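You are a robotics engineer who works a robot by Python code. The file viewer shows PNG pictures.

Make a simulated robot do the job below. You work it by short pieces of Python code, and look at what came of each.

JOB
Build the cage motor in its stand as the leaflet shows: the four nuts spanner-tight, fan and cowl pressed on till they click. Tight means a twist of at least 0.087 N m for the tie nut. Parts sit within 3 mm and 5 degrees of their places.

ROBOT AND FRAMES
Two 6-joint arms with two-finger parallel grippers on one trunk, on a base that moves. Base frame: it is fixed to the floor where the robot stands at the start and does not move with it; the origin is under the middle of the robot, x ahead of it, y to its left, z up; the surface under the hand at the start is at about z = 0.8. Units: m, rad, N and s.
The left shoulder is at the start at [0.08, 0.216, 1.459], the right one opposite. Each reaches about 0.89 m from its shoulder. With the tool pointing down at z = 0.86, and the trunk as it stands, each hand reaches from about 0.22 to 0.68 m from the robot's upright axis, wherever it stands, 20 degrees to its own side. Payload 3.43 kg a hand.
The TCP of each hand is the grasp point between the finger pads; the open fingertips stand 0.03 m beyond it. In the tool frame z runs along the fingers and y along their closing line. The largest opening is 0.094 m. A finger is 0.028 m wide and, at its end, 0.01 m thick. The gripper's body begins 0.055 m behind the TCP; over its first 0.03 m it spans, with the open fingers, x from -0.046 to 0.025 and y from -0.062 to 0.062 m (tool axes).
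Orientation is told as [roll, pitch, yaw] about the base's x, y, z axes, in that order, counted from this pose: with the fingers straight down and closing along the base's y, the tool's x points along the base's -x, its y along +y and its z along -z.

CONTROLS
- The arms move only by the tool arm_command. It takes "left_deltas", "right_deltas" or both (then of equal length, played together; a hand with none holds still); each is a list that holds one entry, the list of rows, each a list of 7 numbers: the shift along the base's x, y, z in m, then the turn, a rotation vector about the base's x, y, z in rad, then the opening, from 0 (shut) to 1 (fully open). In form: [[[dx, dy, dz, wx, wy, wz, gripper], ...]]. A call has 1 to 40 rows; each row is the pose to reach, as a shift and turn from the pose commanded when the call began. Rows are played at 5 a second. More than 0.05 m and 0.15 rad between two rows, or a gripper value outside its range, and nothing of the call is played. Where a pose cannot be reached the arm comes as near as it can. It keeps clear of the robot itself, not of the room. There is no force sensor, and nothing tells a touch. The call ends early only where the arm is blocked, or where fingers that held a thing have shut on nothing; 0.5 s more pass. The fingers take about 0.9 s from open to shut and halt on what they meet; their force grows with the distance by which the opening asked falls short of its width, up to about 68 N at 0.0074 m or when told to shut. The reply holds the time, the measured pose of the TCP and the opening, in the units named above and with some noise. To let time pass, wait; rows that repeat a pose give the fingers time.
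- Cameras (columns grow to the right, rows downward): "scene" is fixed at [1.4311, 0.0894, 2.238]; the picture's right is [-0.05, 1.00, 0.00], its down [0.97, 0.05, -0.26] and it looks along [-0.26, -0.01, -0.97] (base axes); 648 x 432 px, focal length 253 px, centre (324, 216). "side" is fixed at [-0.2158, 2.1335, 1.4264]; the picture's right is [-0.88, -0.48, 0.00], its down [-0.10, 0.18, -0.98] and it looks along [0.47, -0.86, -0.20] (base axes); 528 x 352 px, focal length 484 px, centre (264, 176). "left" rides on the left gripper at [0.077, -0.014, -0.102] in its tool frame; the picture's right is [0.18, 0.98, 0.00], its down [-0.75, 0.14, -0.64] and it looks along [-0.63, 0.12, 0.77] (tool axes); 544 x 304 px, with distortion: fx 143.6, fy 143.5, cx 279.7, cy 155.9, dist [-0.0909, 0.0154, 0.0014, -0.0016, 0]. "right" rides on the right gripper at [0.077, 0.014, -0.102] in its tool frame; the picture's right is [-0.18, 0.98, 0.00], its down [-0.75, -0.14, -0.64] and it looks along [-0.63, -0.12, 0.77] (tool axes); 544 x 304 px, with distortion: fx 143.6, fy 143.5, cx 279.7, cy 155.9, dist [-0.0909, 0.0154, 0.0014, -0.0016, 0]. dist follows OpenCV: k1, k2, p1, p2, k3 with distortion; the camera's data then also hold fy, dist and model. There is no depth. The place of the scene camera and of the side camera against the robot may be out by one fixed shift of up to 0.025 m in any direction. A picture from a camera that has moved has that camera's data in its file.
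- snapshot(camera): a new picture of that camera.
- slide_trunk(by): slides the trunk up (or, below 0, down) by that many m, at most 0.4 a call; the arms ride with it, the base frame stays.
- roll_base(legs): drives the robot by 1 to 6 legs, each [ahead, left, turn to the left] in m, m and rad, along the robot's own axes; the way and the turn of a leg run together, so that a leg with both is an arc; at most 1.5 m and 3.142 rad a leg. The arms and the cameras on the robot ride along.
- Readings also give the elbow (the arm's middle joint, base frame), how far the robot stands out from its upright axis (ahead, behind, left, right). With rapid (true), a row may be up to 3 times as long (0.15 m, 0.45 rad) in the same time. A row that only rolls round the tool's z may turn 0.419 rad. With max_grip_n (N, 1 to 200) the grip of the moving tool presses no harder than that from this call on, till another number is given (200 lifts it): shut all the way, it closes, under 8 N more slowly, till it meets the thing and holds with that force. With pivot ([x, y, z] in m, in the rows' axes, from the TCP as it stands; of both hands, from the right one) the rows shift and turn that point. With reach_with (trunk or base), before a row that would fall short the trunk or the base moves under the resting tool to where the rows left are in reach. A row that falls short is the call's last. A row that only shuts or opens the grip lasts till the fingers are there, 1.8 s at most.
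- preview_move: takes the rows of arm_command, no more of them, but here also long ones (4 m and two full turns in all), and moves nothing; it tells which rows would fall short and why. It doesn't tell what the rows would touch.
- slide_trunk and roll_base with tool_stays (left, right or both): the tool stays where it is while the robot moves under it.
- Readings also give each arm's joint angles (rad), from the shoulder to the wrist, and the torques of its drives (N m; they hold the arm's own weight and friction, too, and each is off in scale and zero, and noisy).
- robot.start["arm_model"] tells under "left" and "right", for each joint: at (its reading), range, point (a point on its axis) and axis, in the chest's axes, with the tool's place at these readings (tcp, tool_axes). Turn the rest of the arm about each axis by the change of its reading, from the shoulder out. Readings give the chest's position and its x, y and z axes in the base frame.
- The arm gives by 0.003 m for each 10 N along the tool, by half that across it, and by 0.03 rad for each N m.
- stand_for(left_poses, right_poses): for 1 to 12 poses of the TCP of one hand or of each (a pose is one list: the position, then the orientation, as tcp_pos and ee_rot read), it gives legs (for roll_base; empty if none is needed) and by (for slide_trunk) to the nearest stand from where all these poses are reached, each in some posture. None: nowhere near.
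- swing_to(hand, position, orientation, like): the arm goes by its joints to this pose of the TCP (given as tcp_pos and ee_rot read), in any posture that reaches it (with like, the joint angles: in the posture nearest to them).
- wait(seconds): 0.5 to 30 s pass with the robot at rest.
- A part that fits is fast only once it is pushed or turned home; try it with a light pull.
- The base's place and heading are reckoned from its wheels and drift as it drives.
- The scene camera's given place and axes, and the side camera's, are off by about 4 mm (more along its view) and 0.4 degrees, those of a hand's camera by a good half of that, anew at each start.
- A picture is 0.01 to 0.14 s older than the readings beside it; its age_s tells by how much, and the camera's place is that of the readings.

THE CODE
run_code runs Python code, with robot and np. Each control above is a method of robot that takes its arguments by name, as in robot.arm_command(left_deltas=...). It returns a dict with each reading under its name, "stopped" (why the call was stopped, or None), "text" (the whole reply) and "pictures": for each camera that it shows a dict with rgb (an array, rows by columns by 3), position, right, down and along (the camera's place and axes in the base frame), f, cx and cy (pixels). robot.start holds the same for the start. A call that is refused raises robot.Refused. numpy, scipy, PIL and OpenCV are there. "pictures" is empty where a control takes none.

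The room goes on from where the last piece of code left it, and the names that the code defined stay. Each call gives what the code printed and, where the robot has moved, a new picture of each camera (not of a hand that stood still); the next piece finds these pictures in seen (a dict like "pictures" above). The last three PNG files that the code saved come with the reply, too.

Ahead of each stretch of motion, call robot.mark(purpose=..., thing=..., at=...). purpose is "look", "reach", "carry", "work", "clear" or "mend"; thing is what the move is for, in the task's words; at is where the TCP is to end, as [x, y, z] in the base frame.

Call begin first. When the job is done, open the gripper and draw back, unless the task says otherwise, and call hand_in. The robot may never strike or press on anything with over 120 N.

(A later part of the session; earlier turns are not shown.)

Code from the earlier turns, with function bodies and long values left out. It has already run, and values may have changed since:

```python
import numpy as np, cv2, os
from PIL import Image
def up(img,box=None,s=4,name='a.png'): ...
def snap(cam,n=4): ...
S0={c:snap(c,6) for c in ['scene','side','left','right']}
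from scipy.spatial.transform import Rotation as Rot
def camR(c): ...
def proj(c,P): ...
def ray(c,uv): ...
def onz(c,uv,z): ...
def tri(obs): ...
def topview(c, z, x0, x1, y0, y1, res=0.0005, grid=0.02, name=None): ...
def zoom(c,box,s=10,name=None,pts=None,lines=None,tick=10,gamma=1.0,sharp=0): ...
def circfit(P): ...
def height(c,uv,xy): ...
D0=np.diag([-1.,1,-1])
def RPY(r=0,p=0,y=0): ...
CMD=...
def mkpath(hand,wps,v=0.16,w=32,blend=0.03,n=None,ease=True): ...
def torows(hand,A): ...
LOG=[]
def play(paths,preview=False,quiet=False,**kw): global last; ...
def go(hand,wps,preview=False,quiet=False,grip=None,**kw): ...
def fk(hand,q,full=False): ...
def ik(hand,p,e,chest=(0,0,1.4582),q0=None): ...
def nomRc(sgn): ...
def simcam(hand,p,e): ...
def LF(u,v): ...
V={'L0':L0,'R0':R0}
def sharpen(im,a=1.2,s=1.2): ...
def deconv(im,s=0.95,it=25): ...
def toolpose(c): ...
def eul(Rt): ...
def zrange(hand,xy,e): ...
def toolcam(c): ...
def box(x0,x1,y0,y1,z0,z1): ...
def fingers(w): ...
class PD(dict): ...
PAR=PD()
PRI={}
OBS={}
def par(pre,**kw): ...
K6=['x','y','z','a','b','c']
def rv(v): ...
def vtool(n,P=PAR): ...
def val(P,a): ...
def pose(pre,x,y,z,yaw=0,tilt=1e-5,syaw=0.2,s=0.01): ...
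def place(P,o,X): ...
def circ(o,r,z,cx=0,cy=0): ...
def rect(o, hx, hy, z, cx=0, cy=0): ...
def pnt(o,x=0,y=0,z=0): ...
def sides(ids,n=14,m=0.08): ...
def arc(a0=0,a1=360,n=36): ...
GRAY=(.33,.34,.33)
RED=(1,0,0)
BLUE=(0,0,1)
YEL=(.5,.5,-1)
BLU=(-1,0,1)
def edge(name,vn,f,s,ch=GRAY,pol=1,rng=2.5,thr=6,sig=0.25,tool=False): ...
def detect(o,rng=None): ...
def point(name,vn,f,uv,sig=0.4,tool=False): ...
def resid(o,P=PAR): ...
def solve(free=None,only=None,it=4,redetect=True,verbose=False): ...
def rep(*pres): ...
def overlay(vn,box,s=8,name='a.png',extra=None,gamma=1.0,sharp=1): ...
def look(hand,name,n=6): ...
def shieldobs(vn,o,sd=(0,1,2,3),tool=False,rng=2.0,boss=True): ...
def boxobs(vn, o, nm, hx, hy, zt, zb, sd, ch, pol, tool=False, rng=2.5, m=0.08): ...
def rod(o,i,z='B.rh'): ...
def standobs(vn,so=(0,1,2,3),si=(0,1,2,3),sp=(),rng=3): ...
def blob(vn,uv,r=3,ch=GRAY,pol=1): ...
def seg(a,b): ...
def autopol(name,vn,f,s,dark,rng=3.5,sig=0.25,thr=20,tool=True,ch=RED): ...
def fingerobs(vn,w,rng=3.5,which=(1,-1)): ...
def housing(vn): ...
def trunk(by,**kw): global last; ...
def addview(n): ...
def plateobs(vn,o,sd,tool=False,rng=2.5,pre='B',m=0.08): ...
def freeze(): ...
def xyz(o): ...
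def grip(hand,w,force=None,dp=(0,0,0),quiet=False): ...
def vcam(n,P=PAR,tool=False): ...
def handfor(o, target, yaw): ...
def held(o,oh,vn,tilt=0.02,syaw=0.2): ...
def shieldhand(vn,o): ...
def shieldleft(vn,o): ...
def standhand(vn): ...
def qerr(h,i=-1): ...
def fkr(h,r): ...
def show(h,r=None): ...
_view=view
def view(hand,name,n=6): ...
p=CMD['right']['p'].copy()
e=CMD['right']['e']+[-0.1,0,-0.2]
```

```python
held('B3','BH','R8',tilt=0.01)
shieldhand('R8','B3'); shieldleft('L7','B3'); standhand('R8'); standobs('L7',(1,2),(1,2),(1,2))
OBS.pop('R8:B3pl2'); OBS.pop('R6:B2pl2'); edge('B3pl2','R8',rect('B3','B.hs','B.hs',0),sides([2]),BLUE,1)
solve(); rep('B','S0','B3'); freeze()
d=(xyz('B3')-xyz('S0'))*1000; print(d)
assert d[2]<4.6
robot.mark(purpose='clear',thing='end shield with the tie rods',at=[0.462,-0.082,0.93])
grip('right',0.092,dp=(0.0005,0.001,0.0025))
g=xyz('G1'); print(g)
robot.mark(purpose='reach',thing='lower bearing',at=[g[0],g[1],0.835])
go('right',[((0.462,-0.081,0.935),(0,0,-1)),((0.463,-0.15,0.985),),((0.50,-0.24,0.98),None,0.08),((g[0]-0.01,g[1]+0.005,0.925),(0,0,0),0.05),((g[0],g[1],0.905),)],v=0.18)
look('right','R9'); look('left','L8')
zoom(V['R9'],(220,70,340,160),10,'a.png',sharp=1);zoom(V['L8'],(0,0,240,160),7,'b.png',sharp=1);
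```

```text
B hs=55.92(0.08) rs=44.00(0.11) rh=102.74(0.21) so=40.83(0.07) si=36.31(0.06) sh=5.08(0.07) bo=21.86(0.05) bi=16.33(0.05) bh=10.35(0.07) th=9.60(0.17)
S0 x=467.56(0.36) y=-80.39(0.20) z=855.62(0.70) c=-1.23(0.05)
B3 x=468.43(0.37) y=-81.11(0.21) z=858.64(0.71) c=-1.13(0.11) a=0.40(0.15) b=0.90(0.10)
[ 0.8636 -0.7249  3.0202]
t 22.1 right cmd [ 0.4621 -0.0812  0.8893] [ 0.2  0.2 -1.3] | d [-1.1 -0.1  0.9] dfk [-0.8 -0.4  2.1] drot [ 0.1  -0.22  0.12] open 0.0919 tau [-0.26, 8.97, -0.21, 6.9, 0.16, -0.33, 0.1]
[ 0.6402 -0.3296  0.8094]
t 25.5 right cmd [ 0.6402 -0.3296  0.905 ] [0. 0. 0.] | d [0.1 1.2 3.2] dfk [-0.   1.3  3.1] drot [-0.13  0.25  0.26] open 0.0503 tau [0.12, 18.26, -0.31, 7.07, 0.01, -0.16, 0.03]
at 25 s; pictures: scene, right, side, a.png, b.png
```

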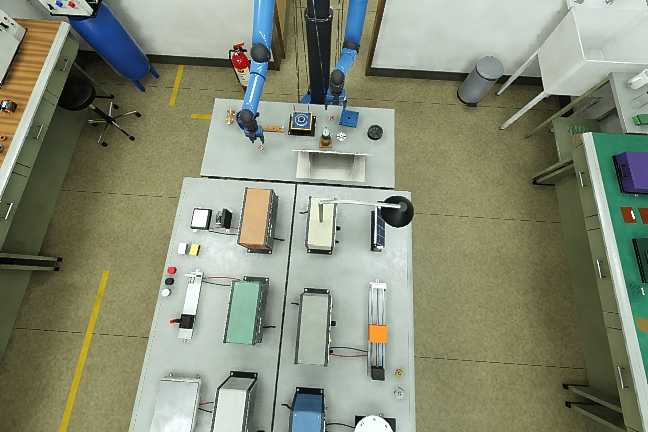

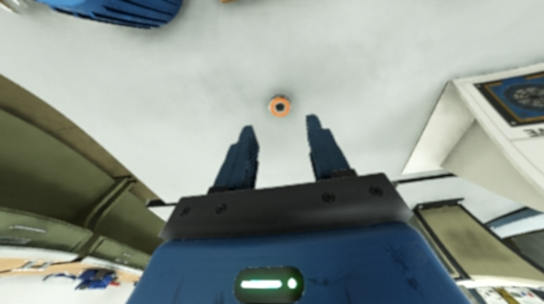

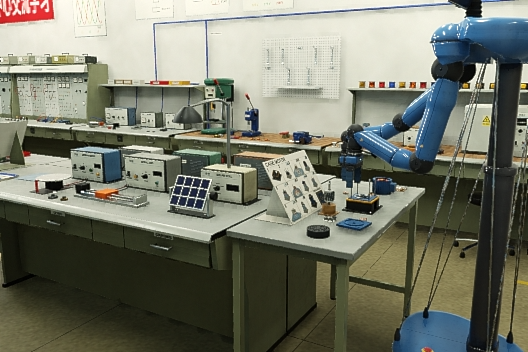

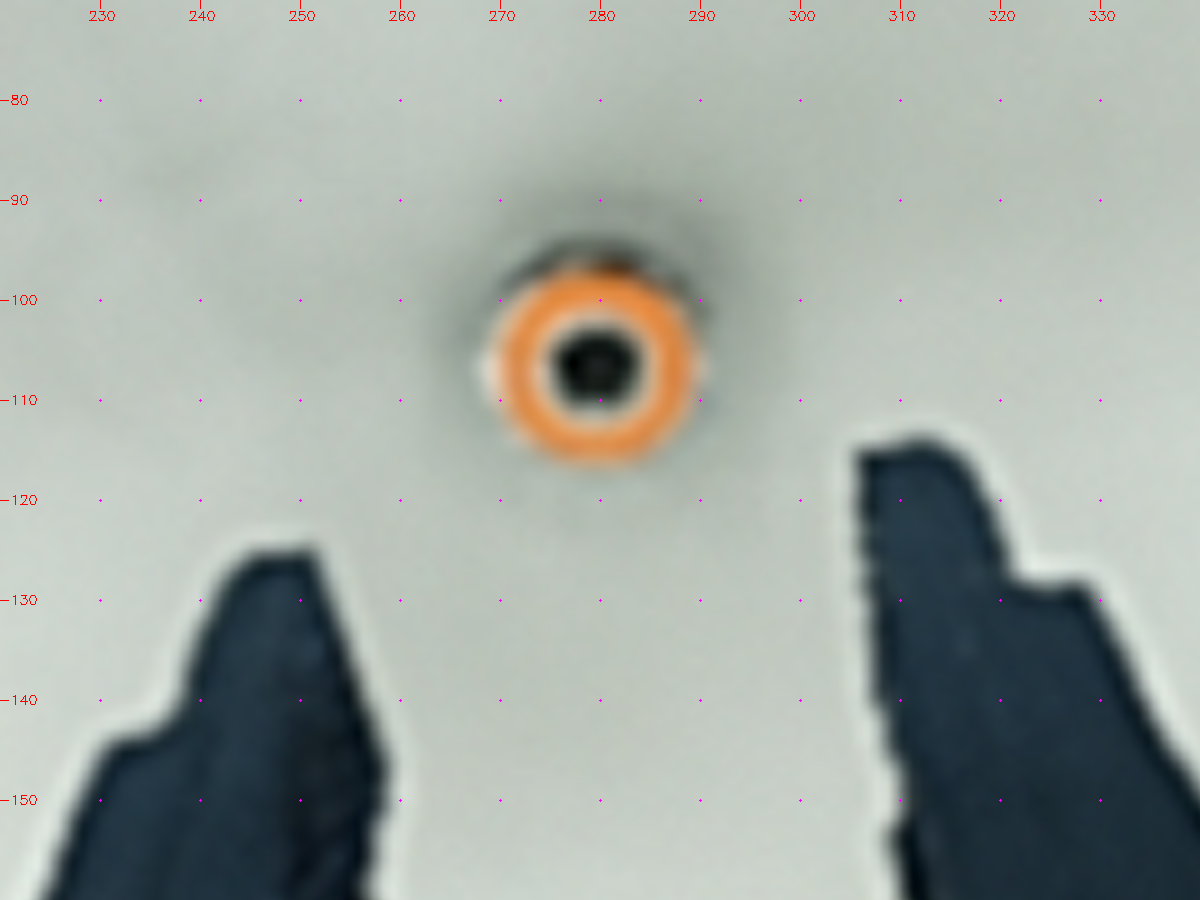

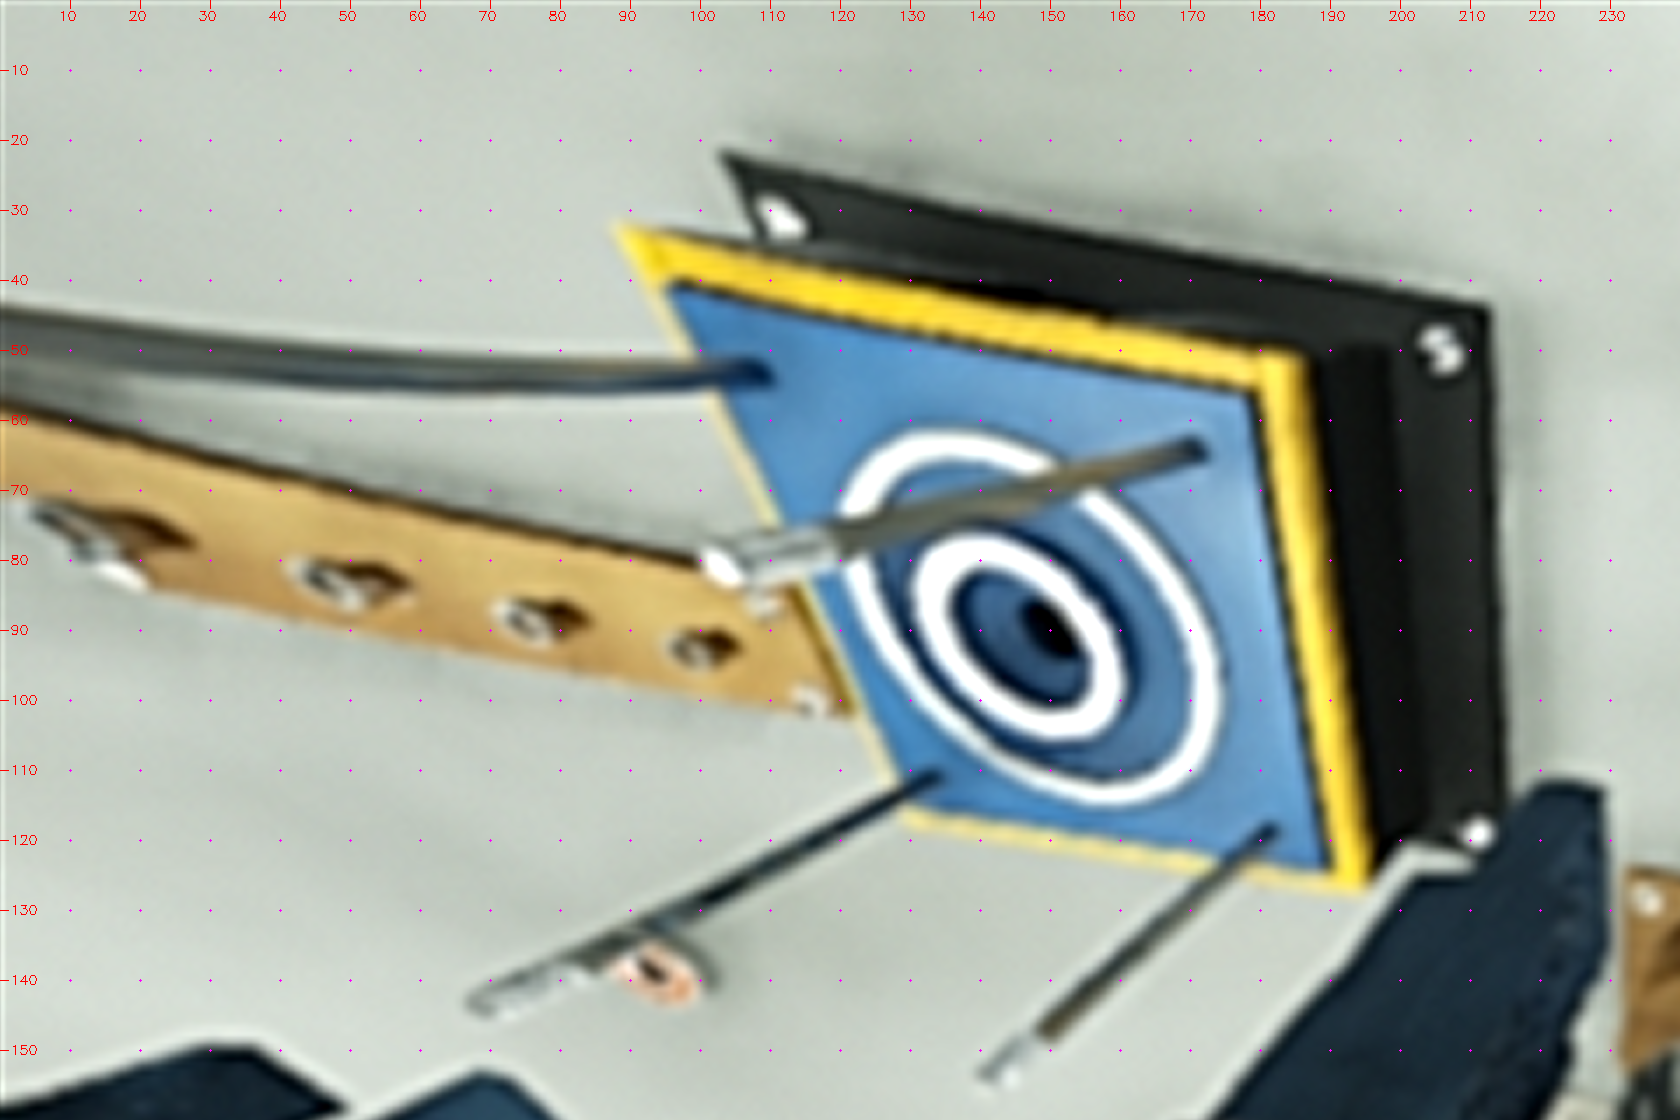

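```python
def addview(n):
    c=V[n]; p,Rt=toolpose(c)
    if 'rd' in c: a,b=fkr(c['hand'],c['rd'])
    else: a,b=fk(c['hand'],c['q']); a=a+c['chest']
    p=0.2*p+0.2*np.array(c['tcp'])+0.6*a; Rt=Rot.from_matrix([Rt,b]).mean([.3,.7]).as_matrix()
    c['T']=(p,Rt); c['fk']=(a,b); par('v'+n,**{k:(0,0.0005 if i<3 else 0.0012) for i,k in enumerate(K6)})
ORG=(1,0,-1)
trunk(-0.05)
look('right','R10')
par('G',oo=0.0133,oi=0.0087); par('GG',oo=0.0133,oi=0.0087,ri=0.006)
def bearobs(vn,o,tool=False,rng=2.5,pre='G',s=None):
    s=arc(n=20) if s is None else s
    OBS.pop(vn+':'+o+'c',None)
    edge(o+'oo',vn,circ(o,pre+'.oo',0),s,ORG,1,rng,tool=tool); edge(o+'oi',vn,circ(o,pre+'.oi',0),s,ORG,-1,rng,tool=tool); edge(o+'ri',vn,circ(o,pre+'.ri',0),s,RED,-1,rng,tool=tool,sig=0.5)
for vn in ('R1','R2','R3','R4','R9','R10'): bearobs(vn,'G1')
for vn in ('L0','L2','L3','R5','R8'): bearobs(vn,'G2',pre='GG')
fingerobs('R9',0.0503); 
pose('B4',*xyz('B3'),-1.15); shieldobs('L8','B4',sd=())
for i in (0,3): edge('B4pl%d'%i,'L8',rect('B4','B.hs','B.hs',0),sides([i]),BLU,1)
for i in (1,2): edge('B4pl%d'%i,'L8',rect('B4','B.hs','B.hs',0),sides([i]),BLUE,1)
standobs('L8',(0,1,2,3),(1,2),(1,2)); point('B4tip1','L8',rod('B4',1),(103.3,80.7),0.6)
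solve(verbose=['G1','G2','R9']); rep('mright','F','G','GG','G1','G2','B4','S0','vR9','vR10'); freeze(); print(vtool('R10')[0])
overlay('R10',(220,80,340,170),10,'a.png');
```

```text
chest [-0.0003, -0.0013, 1.4069] moved -0.05159999999999987 None [[1.0, 0.0, 0.0], [0.0, 1.0, 0.0], [0.0, 0.0, 1.0]]
t 26.7 left cmd [0.45  0.125 0.94 ] [0. 0. 0.] | d [0.3 0.6 1. ] dfk [-0.  -1.6 -0.5] drot [ 0.   -0.01 -0.11] open 0.0941 tau [-0.22, 11.45, -0.49, 5.47, 0.1, -0.09, 0.06]
t 26.7 right cmd [ 0.6402 -0.3296  0.855 ] [0. 0. 0.] | d [0.1 0.8 2.6] dfk [-0.1  0.2  1.3] drot [-0.17  0.02  0.26] open 0.0503 tau [-0.14, 18.61, -0.06, 6.31, 0.02, -0.16, 0.06]
L0:G1c n2 0.23; R0:G1c n2 0.40; L2:G1c n2 0.07; R1:G1oo n20 0.23; R1:G1oi n20 0.55; R1:G1ri n20 0.24; R2:G1oo n20 0.22; R2:G1oi n20 0.17; R2:G1ri n20 0.20; R3:G1oo n20 0.29; R3:G1oi n20 0.42; R3:G1ri n20 0.26; R4:G1oo n20 0.28; R4:G1oi n20 0.20; R4:G1ri n20 0.19; R9:G1oo n20 0.27; R9:G1oi n20 0.34; R9:G1ri n20 0.23; R10:G1oo n0 0.00; R10:G1oi n0 0.00; R10:G1ri n0 0.00; L0:G2oo n20 0.16; L0:G2oi n20 0.30; L0:G2ri n20 0.14; L2:G2oo n20 0.33; L2:G2oi n20 0.60; L2:G2ri n20 0.58; L3:G2oo n20 0.20; L3:G2oi n20 0.26; L3:G2ri n13 0.81; R5:G2oo n20 0.33; R5:G2oi n20 0.25; R5:G2ri n19 0.33; R8:G2oo n15 0.20; R8:G2oi n20 0.28; R8:G2ri n15 0.28; R9:Fb1 n12 0.17; R9:Fn1 n4 0.10; R9:Ff1 n7 0.21; R9:Fb-1 n12 0.07; R9:Fn-1 n4 0.19; R9:Ff-1 n7 0.15
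mright x=-5.53(0.22) y=-2.20(0.12) z=9.21(0.50) a=-0.14(0.04) b=0.14(0.05) c=0.27(0.05)
F e=0.16(0.10) hx=13.57(0.06) z=29.85(0.39) hz=-54.37(0.55) hxx=23.10(0.40) s1=21.71(0.19) s2=39.48(0.32) sz=-62.69(0.53)
G ro=16.00(0.00) ri=6.27(0.08) h=10.00(0.00) oo=13.08(0.05) oi=8.58(0.05)
GG oo=12.93(0.04) oi=8.77(0.04) ri=6.44(0.07)
G1 x=641.44(0.31) y=-329.64(0.30) z=808.30(0.68)
G2 x=404.01(0.33) y=109.42(0.35) z=808.50(0.62)
B4 x=470.57(0.30) y=-85.63(0.35) z=851.62(0.69) c=-1.28(0.13)
S0 x=468.12(0.26) y=-80.38(0.20) z=854.75(0.57) c=-1.23(0.04)
vR9 x=0.32(0.25) y=-0.31(0.27) z=0.07(0.37) a=-0.02(0.07) b=-0.01(0.07) c=-0.00(0.07)
vR10 x=0.00(0.00) y=0.00(0.00) z=0.00(0.00) a=0.00(0.00) b=0.00(0.00) c=0.00(0.00)
[ 0.6401 -0.3294  0.8571]
at 27 s; pictures: scene, right, left, side, a.png
```

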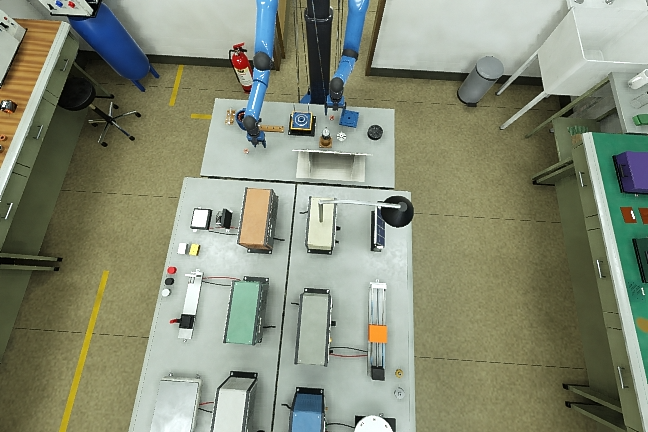

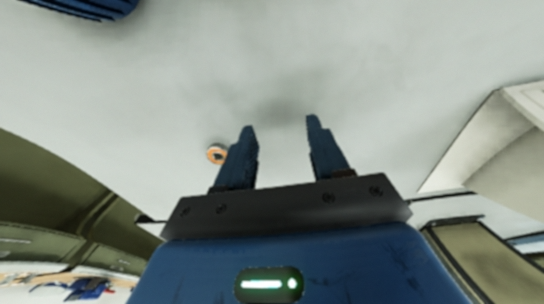

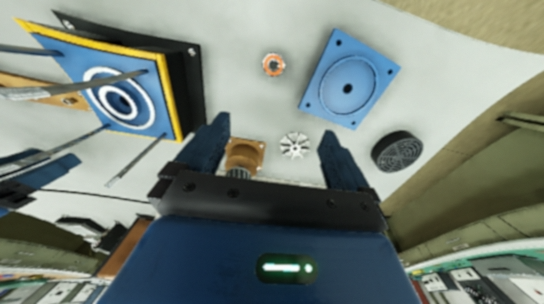

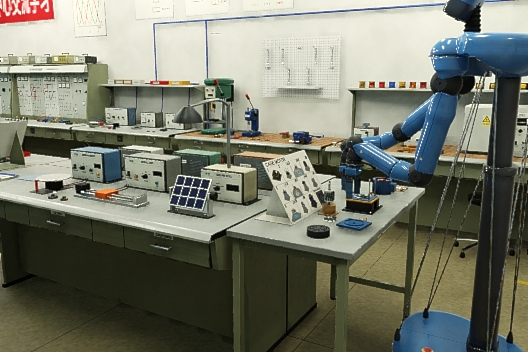

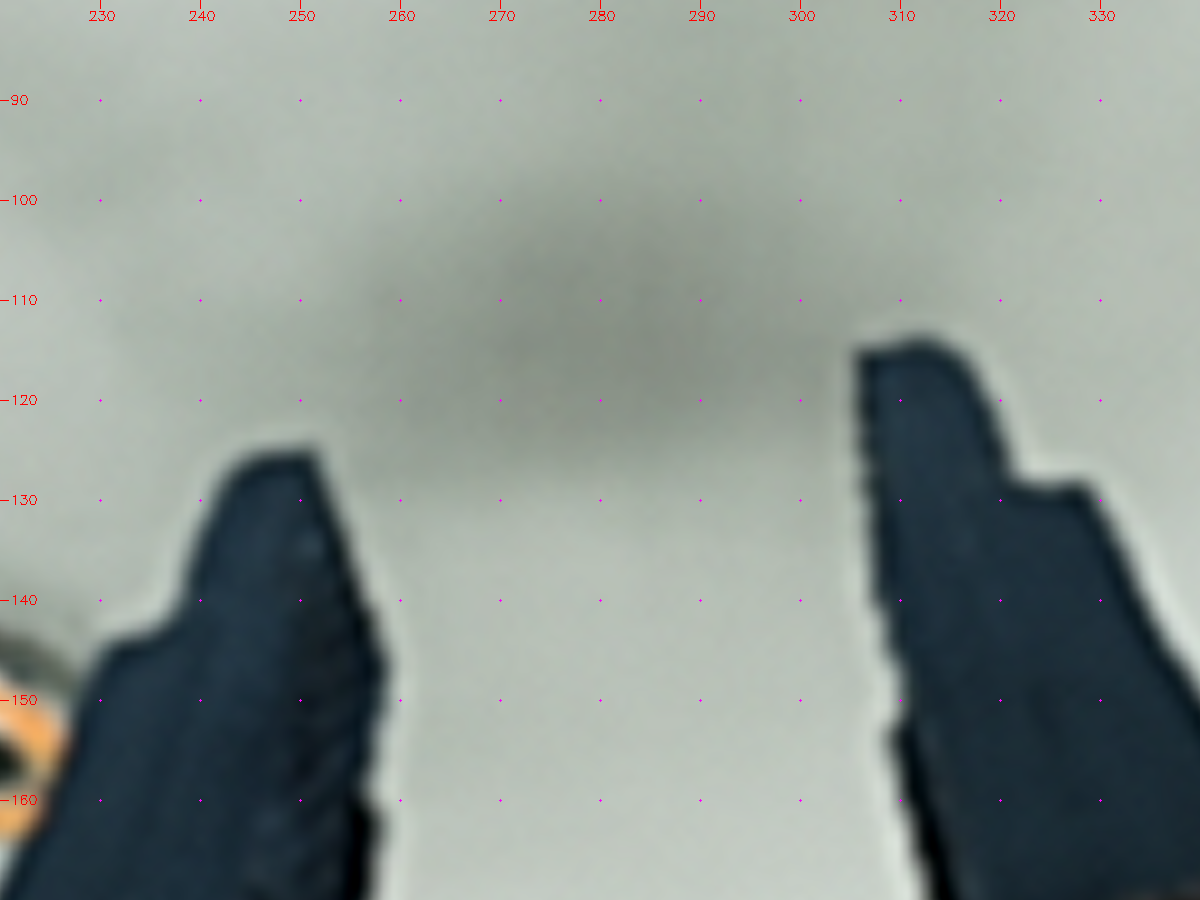

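```python
for k in [k for k in OBS if k.startswith('R10:G1')]: OBS.pop(k)
def cons(name,f,sig): OBS['c:'+name]=dict(kind='c',f=f,sig=sig,done=True)
cons('B4z',lambda P:P['B4.z']-P['B3.z'],0.00005)
look('left','L9')
g=onz(vcam('R10'),[(217.6,156.2)],0.8085)[0]; print(g)
pose('G3',*g,syaw=1e-5); cons('G3z',lambda P:P['G3.z']-P['G1.z'],0.0002)
bearobs('R10','G3'); solve(verbose=['G3','B4']); rep('G3','B3','B4','S0','mright'); freeze()
S1={c:snap(c,3) for c in ('scene','side')}
a=topview(S1['scene'],0.805,0.3,0.85,-0.65,0.5,0.0008,0.05); b=topview(S0['scene'],0.805,0.3,0.85,-0.65,0.5,0.0008,0.05)
Image.fromarray(np.vstack([a,b])).save('a.png')
overlay('R10',(180,120,270,190),10,'b.png')
g=xyz('G3'); print(zrange('right',g,(0,0,0)),zrange('right',g-[0.005,0,0],(0,0,0)))
```

```text
[ 0.6712 -0.4186  0.8085]
L8:B4so n34 0.18; L8:B4si n33 0.25; L8:B4bo n24 0.21; L8:B4bi n24 0.28; L8:B4pl0 n14 0.49; L8:B4pl3 n13 0.31; L8:B4pl1 n14 0.37; L8:B4pl2 n14 0.35; L8:B4tip1 n2 0.52; c:B4z n1 0.00; c:G3z n1 0.00; R10:G3oo n18 0.42; R10:G3oi n18 0.59; R10:G3ri n20 0.39
G3 x=671.28(0.73) y=-419.00(0.71) z=808.25(0.70)
B3 x=468.82(0.27) y=-81.15(0.20) z=857.67(0.58) c=-1.21(0.10) a=0.29(0.15) b=0.95(0.10)
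B4 x=469.15(0.28) y=-81.80(0.25) z=857.62(0.58) c=-1.24(0.14)
S0 x=468.11(0.26) y=-80.47(0.20) z=854.78(0.57) c=-1.25(0.04)
mright x=-5.64(0.22) y=-2.22(0.12) z=9.27(0.50) a=-0.15(0.04) b=0.18(0.05) c=0.28(0.05)
(np.float64(0.98), np.float64(1.18)) (np.float64(0.97), np.float64(1.17))
at 27 s; pictures: a.png, b.png
```

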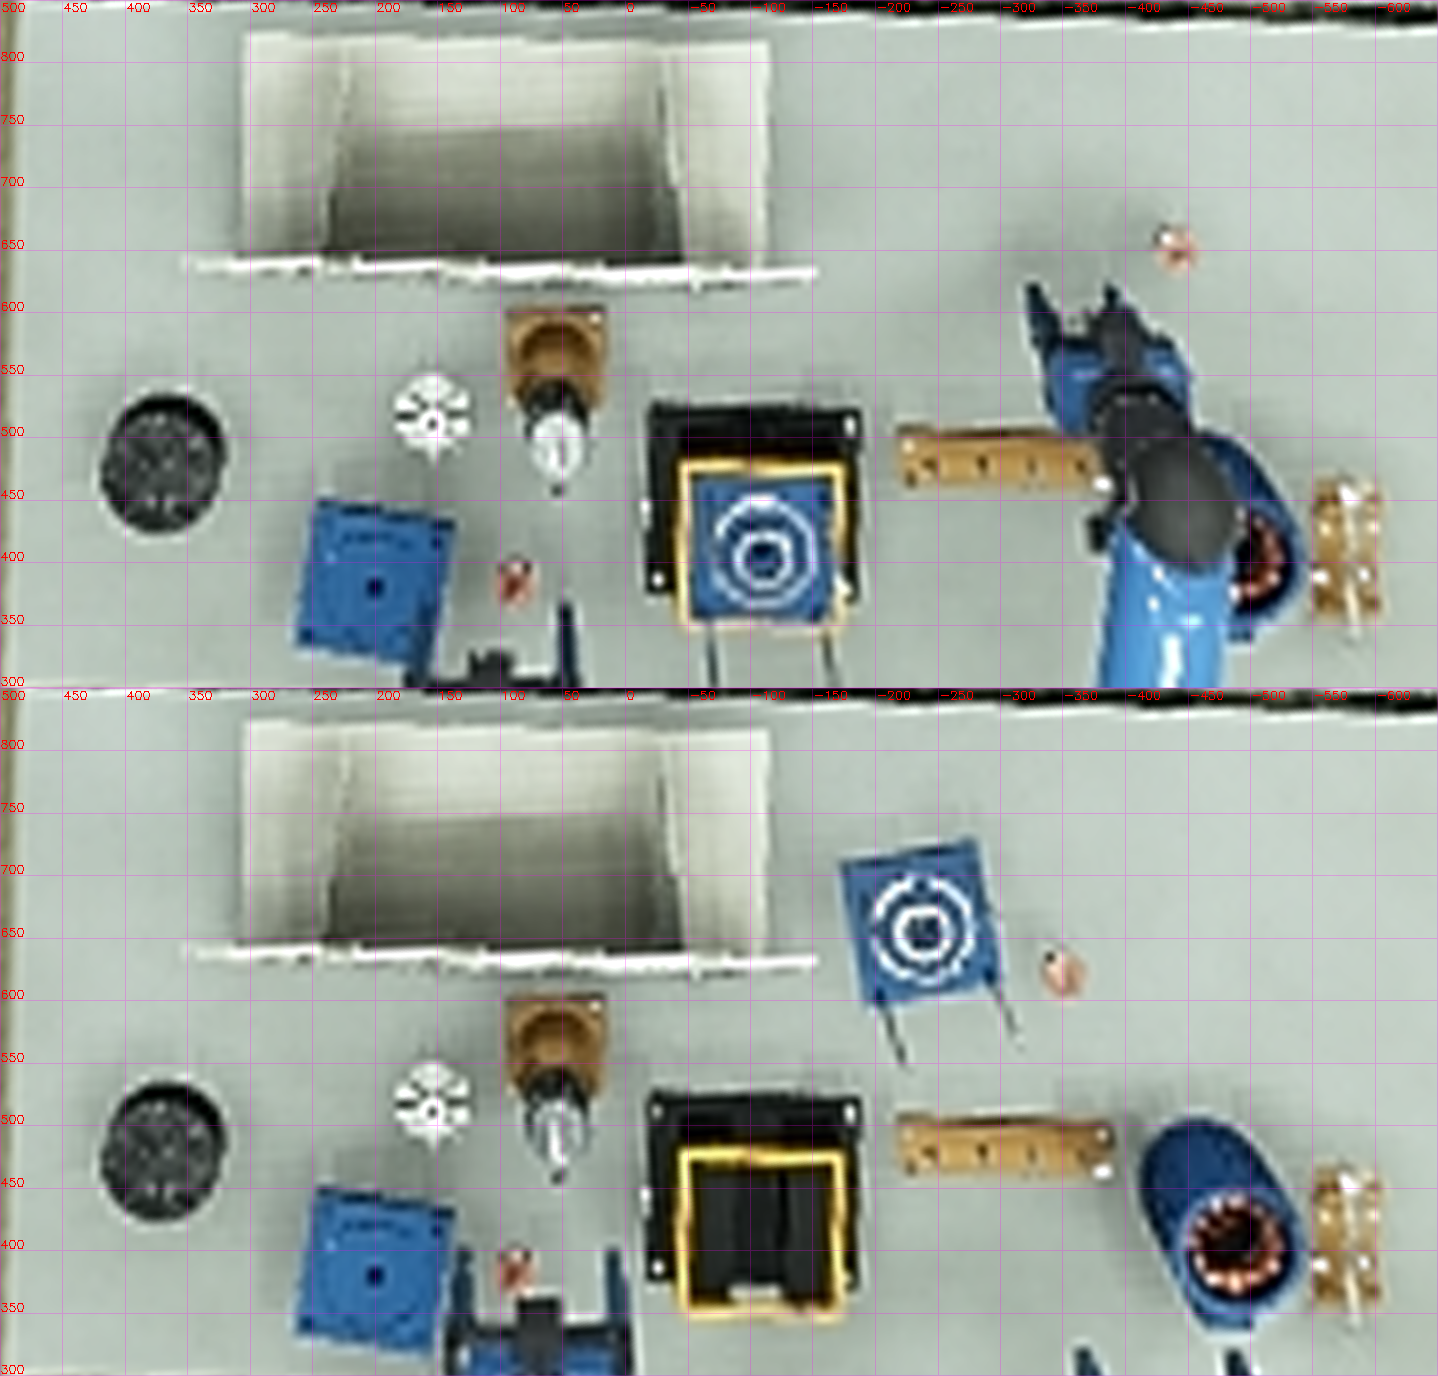

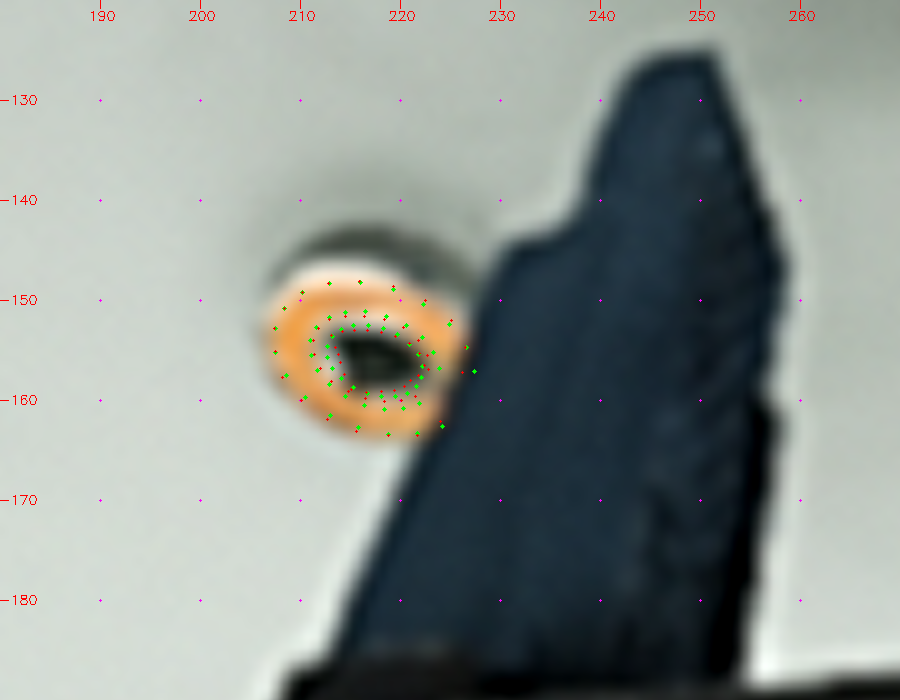

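```python
g=xyz('G3')
robot.mark(purpose='reach',thing='lower bearing',at=[g[0]-0.005,g[1],0.835])
go('left',[((0.475,0.125,1.03),(0,-24,0))])
trunk(-0.11,tool_stays='right')
go('right',[((g[0]-0.005,g[1],0.853),)],v=0.12)
look('right','R11')
bearobs('R11','G3',rng=3); solve(verbose=['G3']); rep('G3','vR11'); freeze(); print(vtool('R11')[0])
overlay('R11',(220,80,340,170),10,'a.png');
```

```text
t 28.7 left cmd [0.475 0.125 1.03 ] [  0. -24.   0.] | d [ 0.2 -0.1  2.7] dfk [-0.3 -1.   1.5] drot [0.11 0.15 0.07] open 0.0941 tau [0.36, 9.82, -0.47, 5.83, 0.08, 0.23, 0.03]
chest [0.0004, 0.0, 1.2977] moved -0.10909999999999997 None [[1.0, 0.0, -0.0003], [0.0, 1.0, 0.0001], [0.0003, -0.0001, 1.0]]
t 30.9 left cmd [0.475 0.125 0.92 ] [  0. -24.   0.] | d [-0.7  0.4  3.2] dfk [-0.1  0.5  2.4] drot [ 0.15  0.15 -0.03] open 0.0941 tau [-0.21, 10.04, -0.36, 5.08, 0.0, 0.4, 0.06]
t 30.9 right cmd [ 0.6402 -0.3296  0.855 ] [0. 0. 0.] | d [0.5 1.5 2.6] dfk [0.2 1.6 1.9] drot [-0.14  0.15  0.25] open 0.0503 tau [-0.12, 18.51, -0.07, 6.96, 0.05, -0.13, 0.07]
t 32.6 right cmd [ 0.6663 -0.419   0.853 ] [0. 0. 0.] | d [0.2 0.8 2.2] dfk [-0.5  1.   2.5] drot [-0.11  0.04  0.17] open 0.0503 tau [-0.06, 20.18, -0.11, 7.2, -0.03, -0.3, 0.04]
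c:G3z n1 0.00; R10:G3oo n18 0.42; R10:G3oi n18 0.65; R10:G3ri n20 0.39; R11:G3oo n20 0.18; R11:G3oi n20 0.21; R11:G3ri n20 0.21
G3 x=671.33(0.51) y=-419.03(0.42) z=808.29(0.67)
vR11 x=-0.04(0.40) y=0.04(0.40) z=-0.14(0.41) a=0.00(0.07) b=0.01(0.07) c=0.00(0.07)
[ 0.6659 -0.4178  0.8555]
at 33 s; pictures: scene, right, left, side, a.png
```

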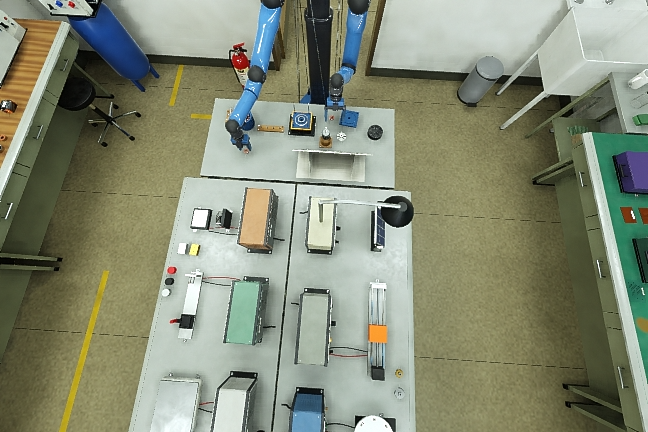

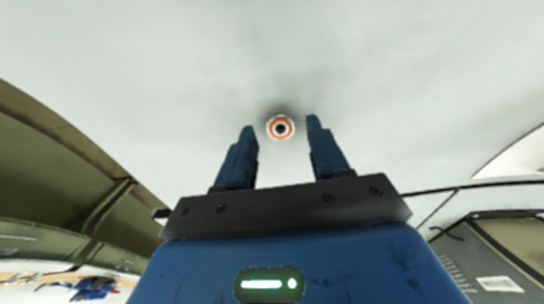

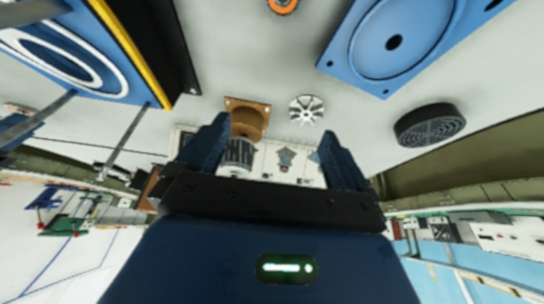

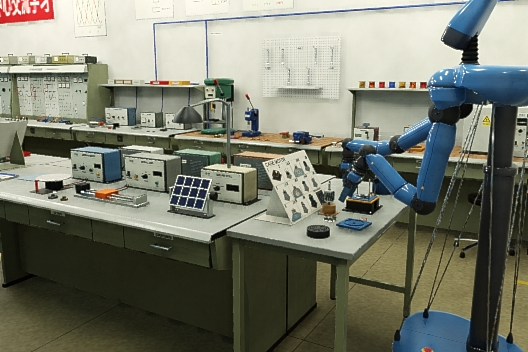

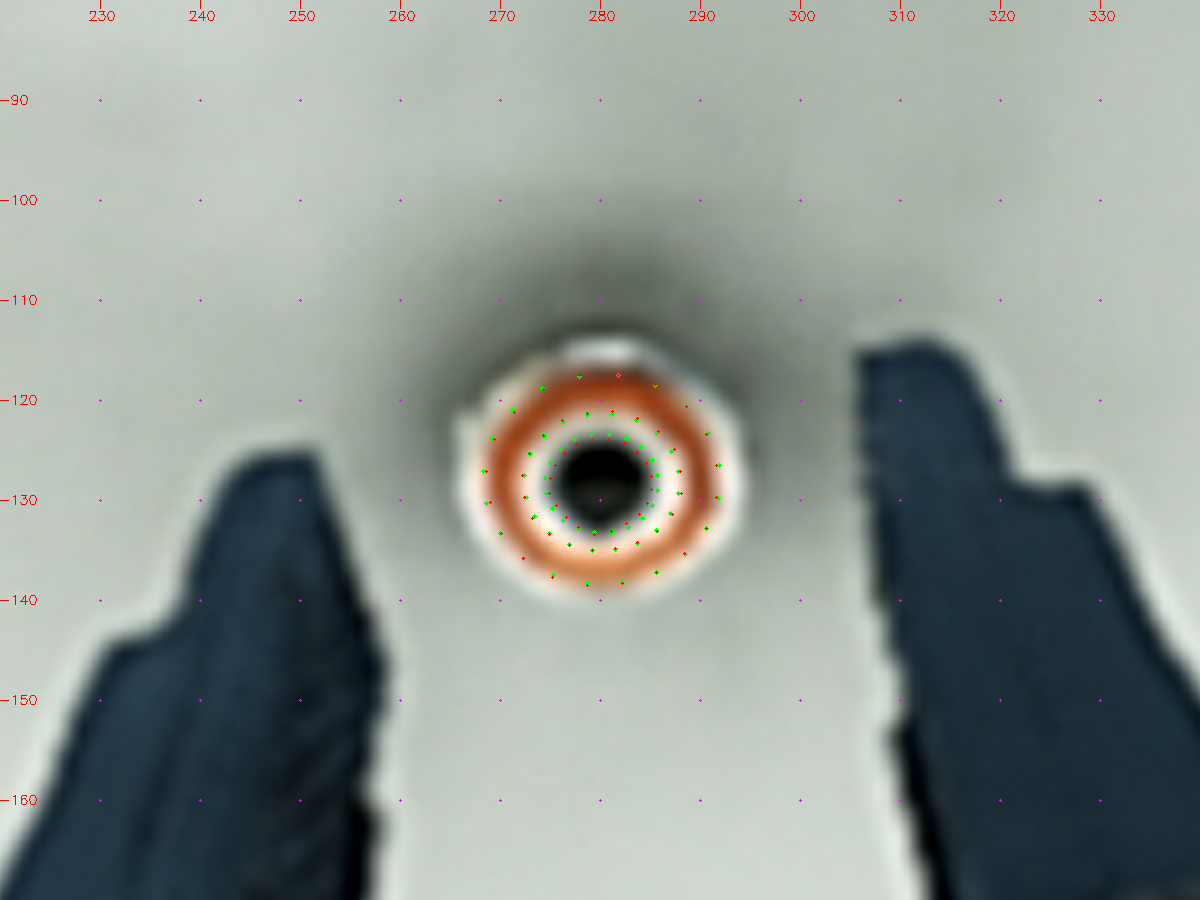

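```python
look('left','L10')
go('right',[((0.6665,-0.4198,0.8333),None,0.044)],v=0.05)
look('right','R12',3); print(onz(vcam('R12',tool='H'),[blob('R12',proj(vcam('R12'),xyz('G3')[None])[0],5,RED,-1)],0.8083-vtool('R12')[0][2]))
r=grip('right',0,25)
assert 0.028<r['right_opening']<0.034
robot.mark(purpose='carry',thing='lower bearing',at=[0.464,-0.081,0.901])
trunk(0.205)
look('right','R13'); look('left','L11')
pose('GH',0.005,0,-0.0275,syaw=1e-5,tilt=0.01); PRI['GH.z']=(0.8083-vtool('R12')[0][2],0.0005)
bearobs('R13','GH','H'); solve(free=['GH'],only=['GH'],verbose=True); rep('GH'); freeze()
overlay('R13',(220,90,340,180),10,'a.png');
```

```text
t 33.9 right cmd [ 0.6665 -0.4198  0.8333] [0. 0. 0.] | d [-0.2  1.6  2.1] dfk [-1.4  1.8  1.2] drot [-0.06 -0.16  0.23] open 0.0438 tau [0.02, 20.94, -0.29, 6.85, 0.03, -0.11, 0.05]
[[ 0.0038 -0.0006 -0.0267]]
t 35.8 right cmd [ 0.6665 -0.4198  0.8333] [0. 0. 0.] | d [-0.5  1.1  1.7] dfk [-1.   1.6  1.5] drot [-0.06 -0.16  0.23] open 0.0309 tau [-0.45, 20.84, -0.21, 6.81, 0.02, -0.12, 0.11]
chest [0.0006, -0.0003, 1.5035] moved 0.20579999999999998 None [[1.0, 0.0, -0.0005], [0.0, 1.0, 0.0001], [0.0005, -0.0001, 1.0]]
t 38.7 left cmd [0.475 0.125 1.125] [  0. -24.   0.] | d [-0.2  0.2  1.5] dfk [-0.3  0.3  2.1] drot [ 0.18  0.21 -0.04] open 0.0941 tau [-0.17, 10.76, -0.57, 5.47, -0.01, 0.22, 0.07]
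t 38.7 right cmd [ 0.6665 -0.4198  1.0383] [0. 0. 0.] | d [-0.8  0.4  0.9] dfk [-1.3  1.5  0.6] drot [-0.04 -0.1   0.23] open 0.0309 tau [-0.15, 20.74, 0.06, 7.34, 0.03, -0.3, 0.07]
R13:GHoo n20 0.15; R13:GHoi n20 0.43; R13:GHri n13 0.54
GH x=5.47(0.26) y=0.09(0.08) z=-26.08(0.39) a=-0.06(0.51) b=-0.40(0.48)
at 39 s; pictures: scene, right, left, side, a.png
```

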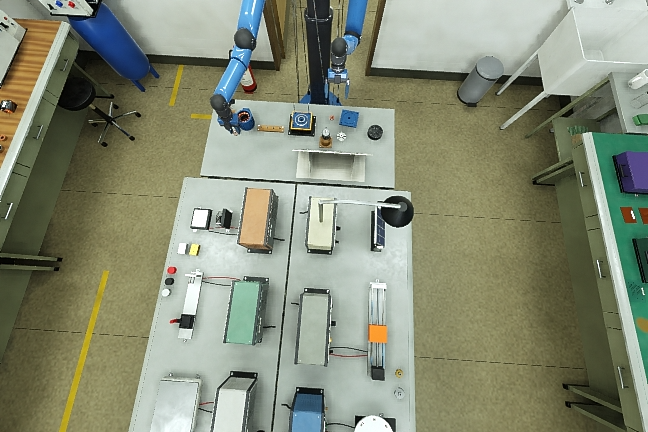

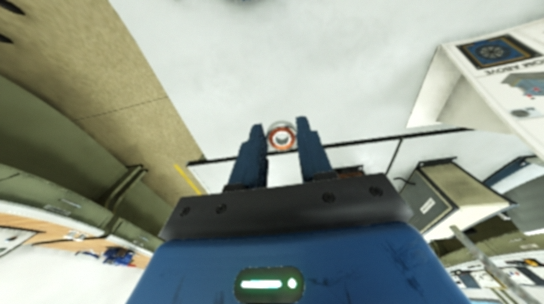

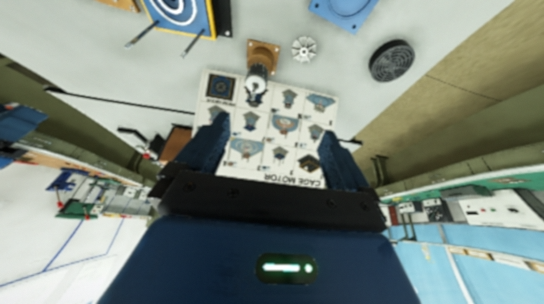

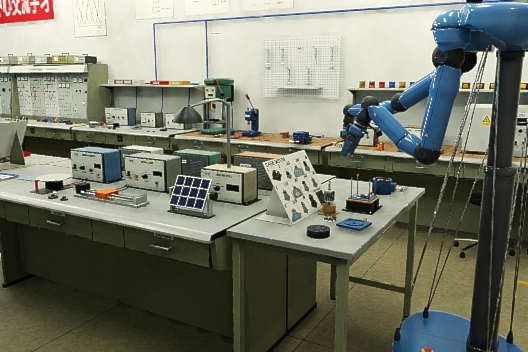

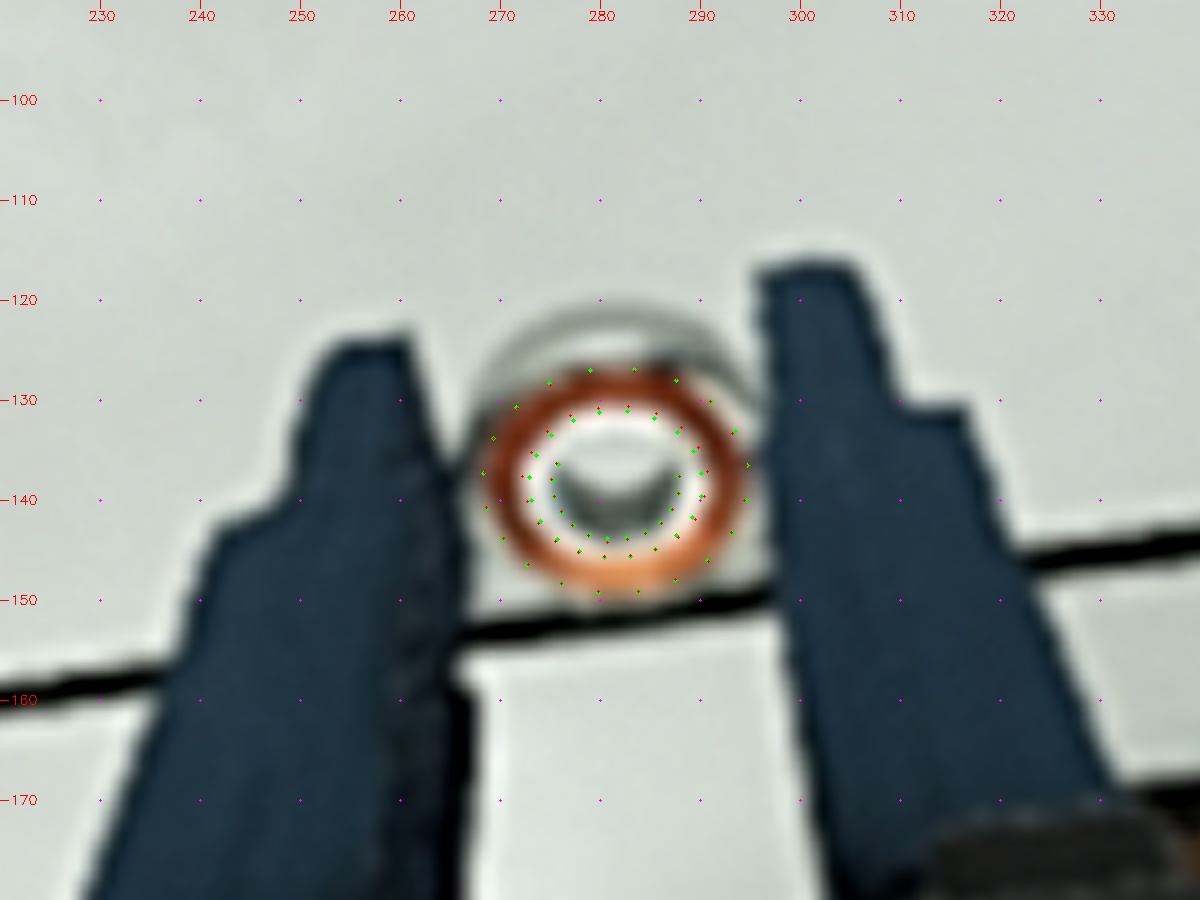

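```python
b=xyz('B3'); p=np.array([b[0]-0.0055,b[1],0.9115])
A=mkpath('right',[((p[0]+0.012,p[1]-0.02,1.03),(0,0,-1.2)),((p[0],p[1],1.0),),(p,)],v=0.17,blend=0.025)
print(A[:,:3].round(3).tolist())
play({'right':A,'left':mkpath('left',[((0.45,0.125,1.0),(0,0,0))],n=12)})
look('right','R14'); look('left','L12')
zoom(V['R14'],(200,50,370,190),8,'a.png',sharp=1);zoom(V['L12'],(50,20,240,170),7,'b.png',sharp=1);
```

```text
[[0.663, -0.414, 1.038], [0.654, -0.399, 1.038], [0.638, -0.373, 1.037], [0.622, -0.345, 1.036], [0.605, -0.317, 1.036], [0.588, -0.289, 1.035], [0.572, -0.262, 1.034], [0.555, -0.234, 1.033], [0.538, -0.206, 1.033], [0.522, -0.178, 1.032], [0.505, -0.151, 1.031], [0.488, -0.123, 1.03], [0.474, -0.098, 1.023], [0.465, -0.083, 0.998], [0.463, -0.081, 0.966], [0.463, -0.081, 0.936], [0.463, -0.081, 0.918], [0.463, -0.081, 0.912]]
t 42.7 right cmd [ 0.4633 -0.0812  0.9115] [ 0.   0.  -1.2] | d [1.8 1.3 2. ] dfk [-0.7  2.8  2.3] drot [-0.14 -0.12 -0.06] open 0.0309 tau [0.0, 10.79, -0.02, 7.19, 0.05, -0.16, 0.07]
t 42.7 left cmd [0.45  0.125 1.   ] [0. 0. 0.] | d [0.4 0.8 1.4] dfk [-0.6  1.   2. ] drot [ 0.11 -0.02 -0.08] open 0.0941 tau [0.32, 11.8, -0.42, 6.09, 0.08, -0.15, 0.07]
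at 43 s; pictures: scene, right, left, side, a.png, b.png
```

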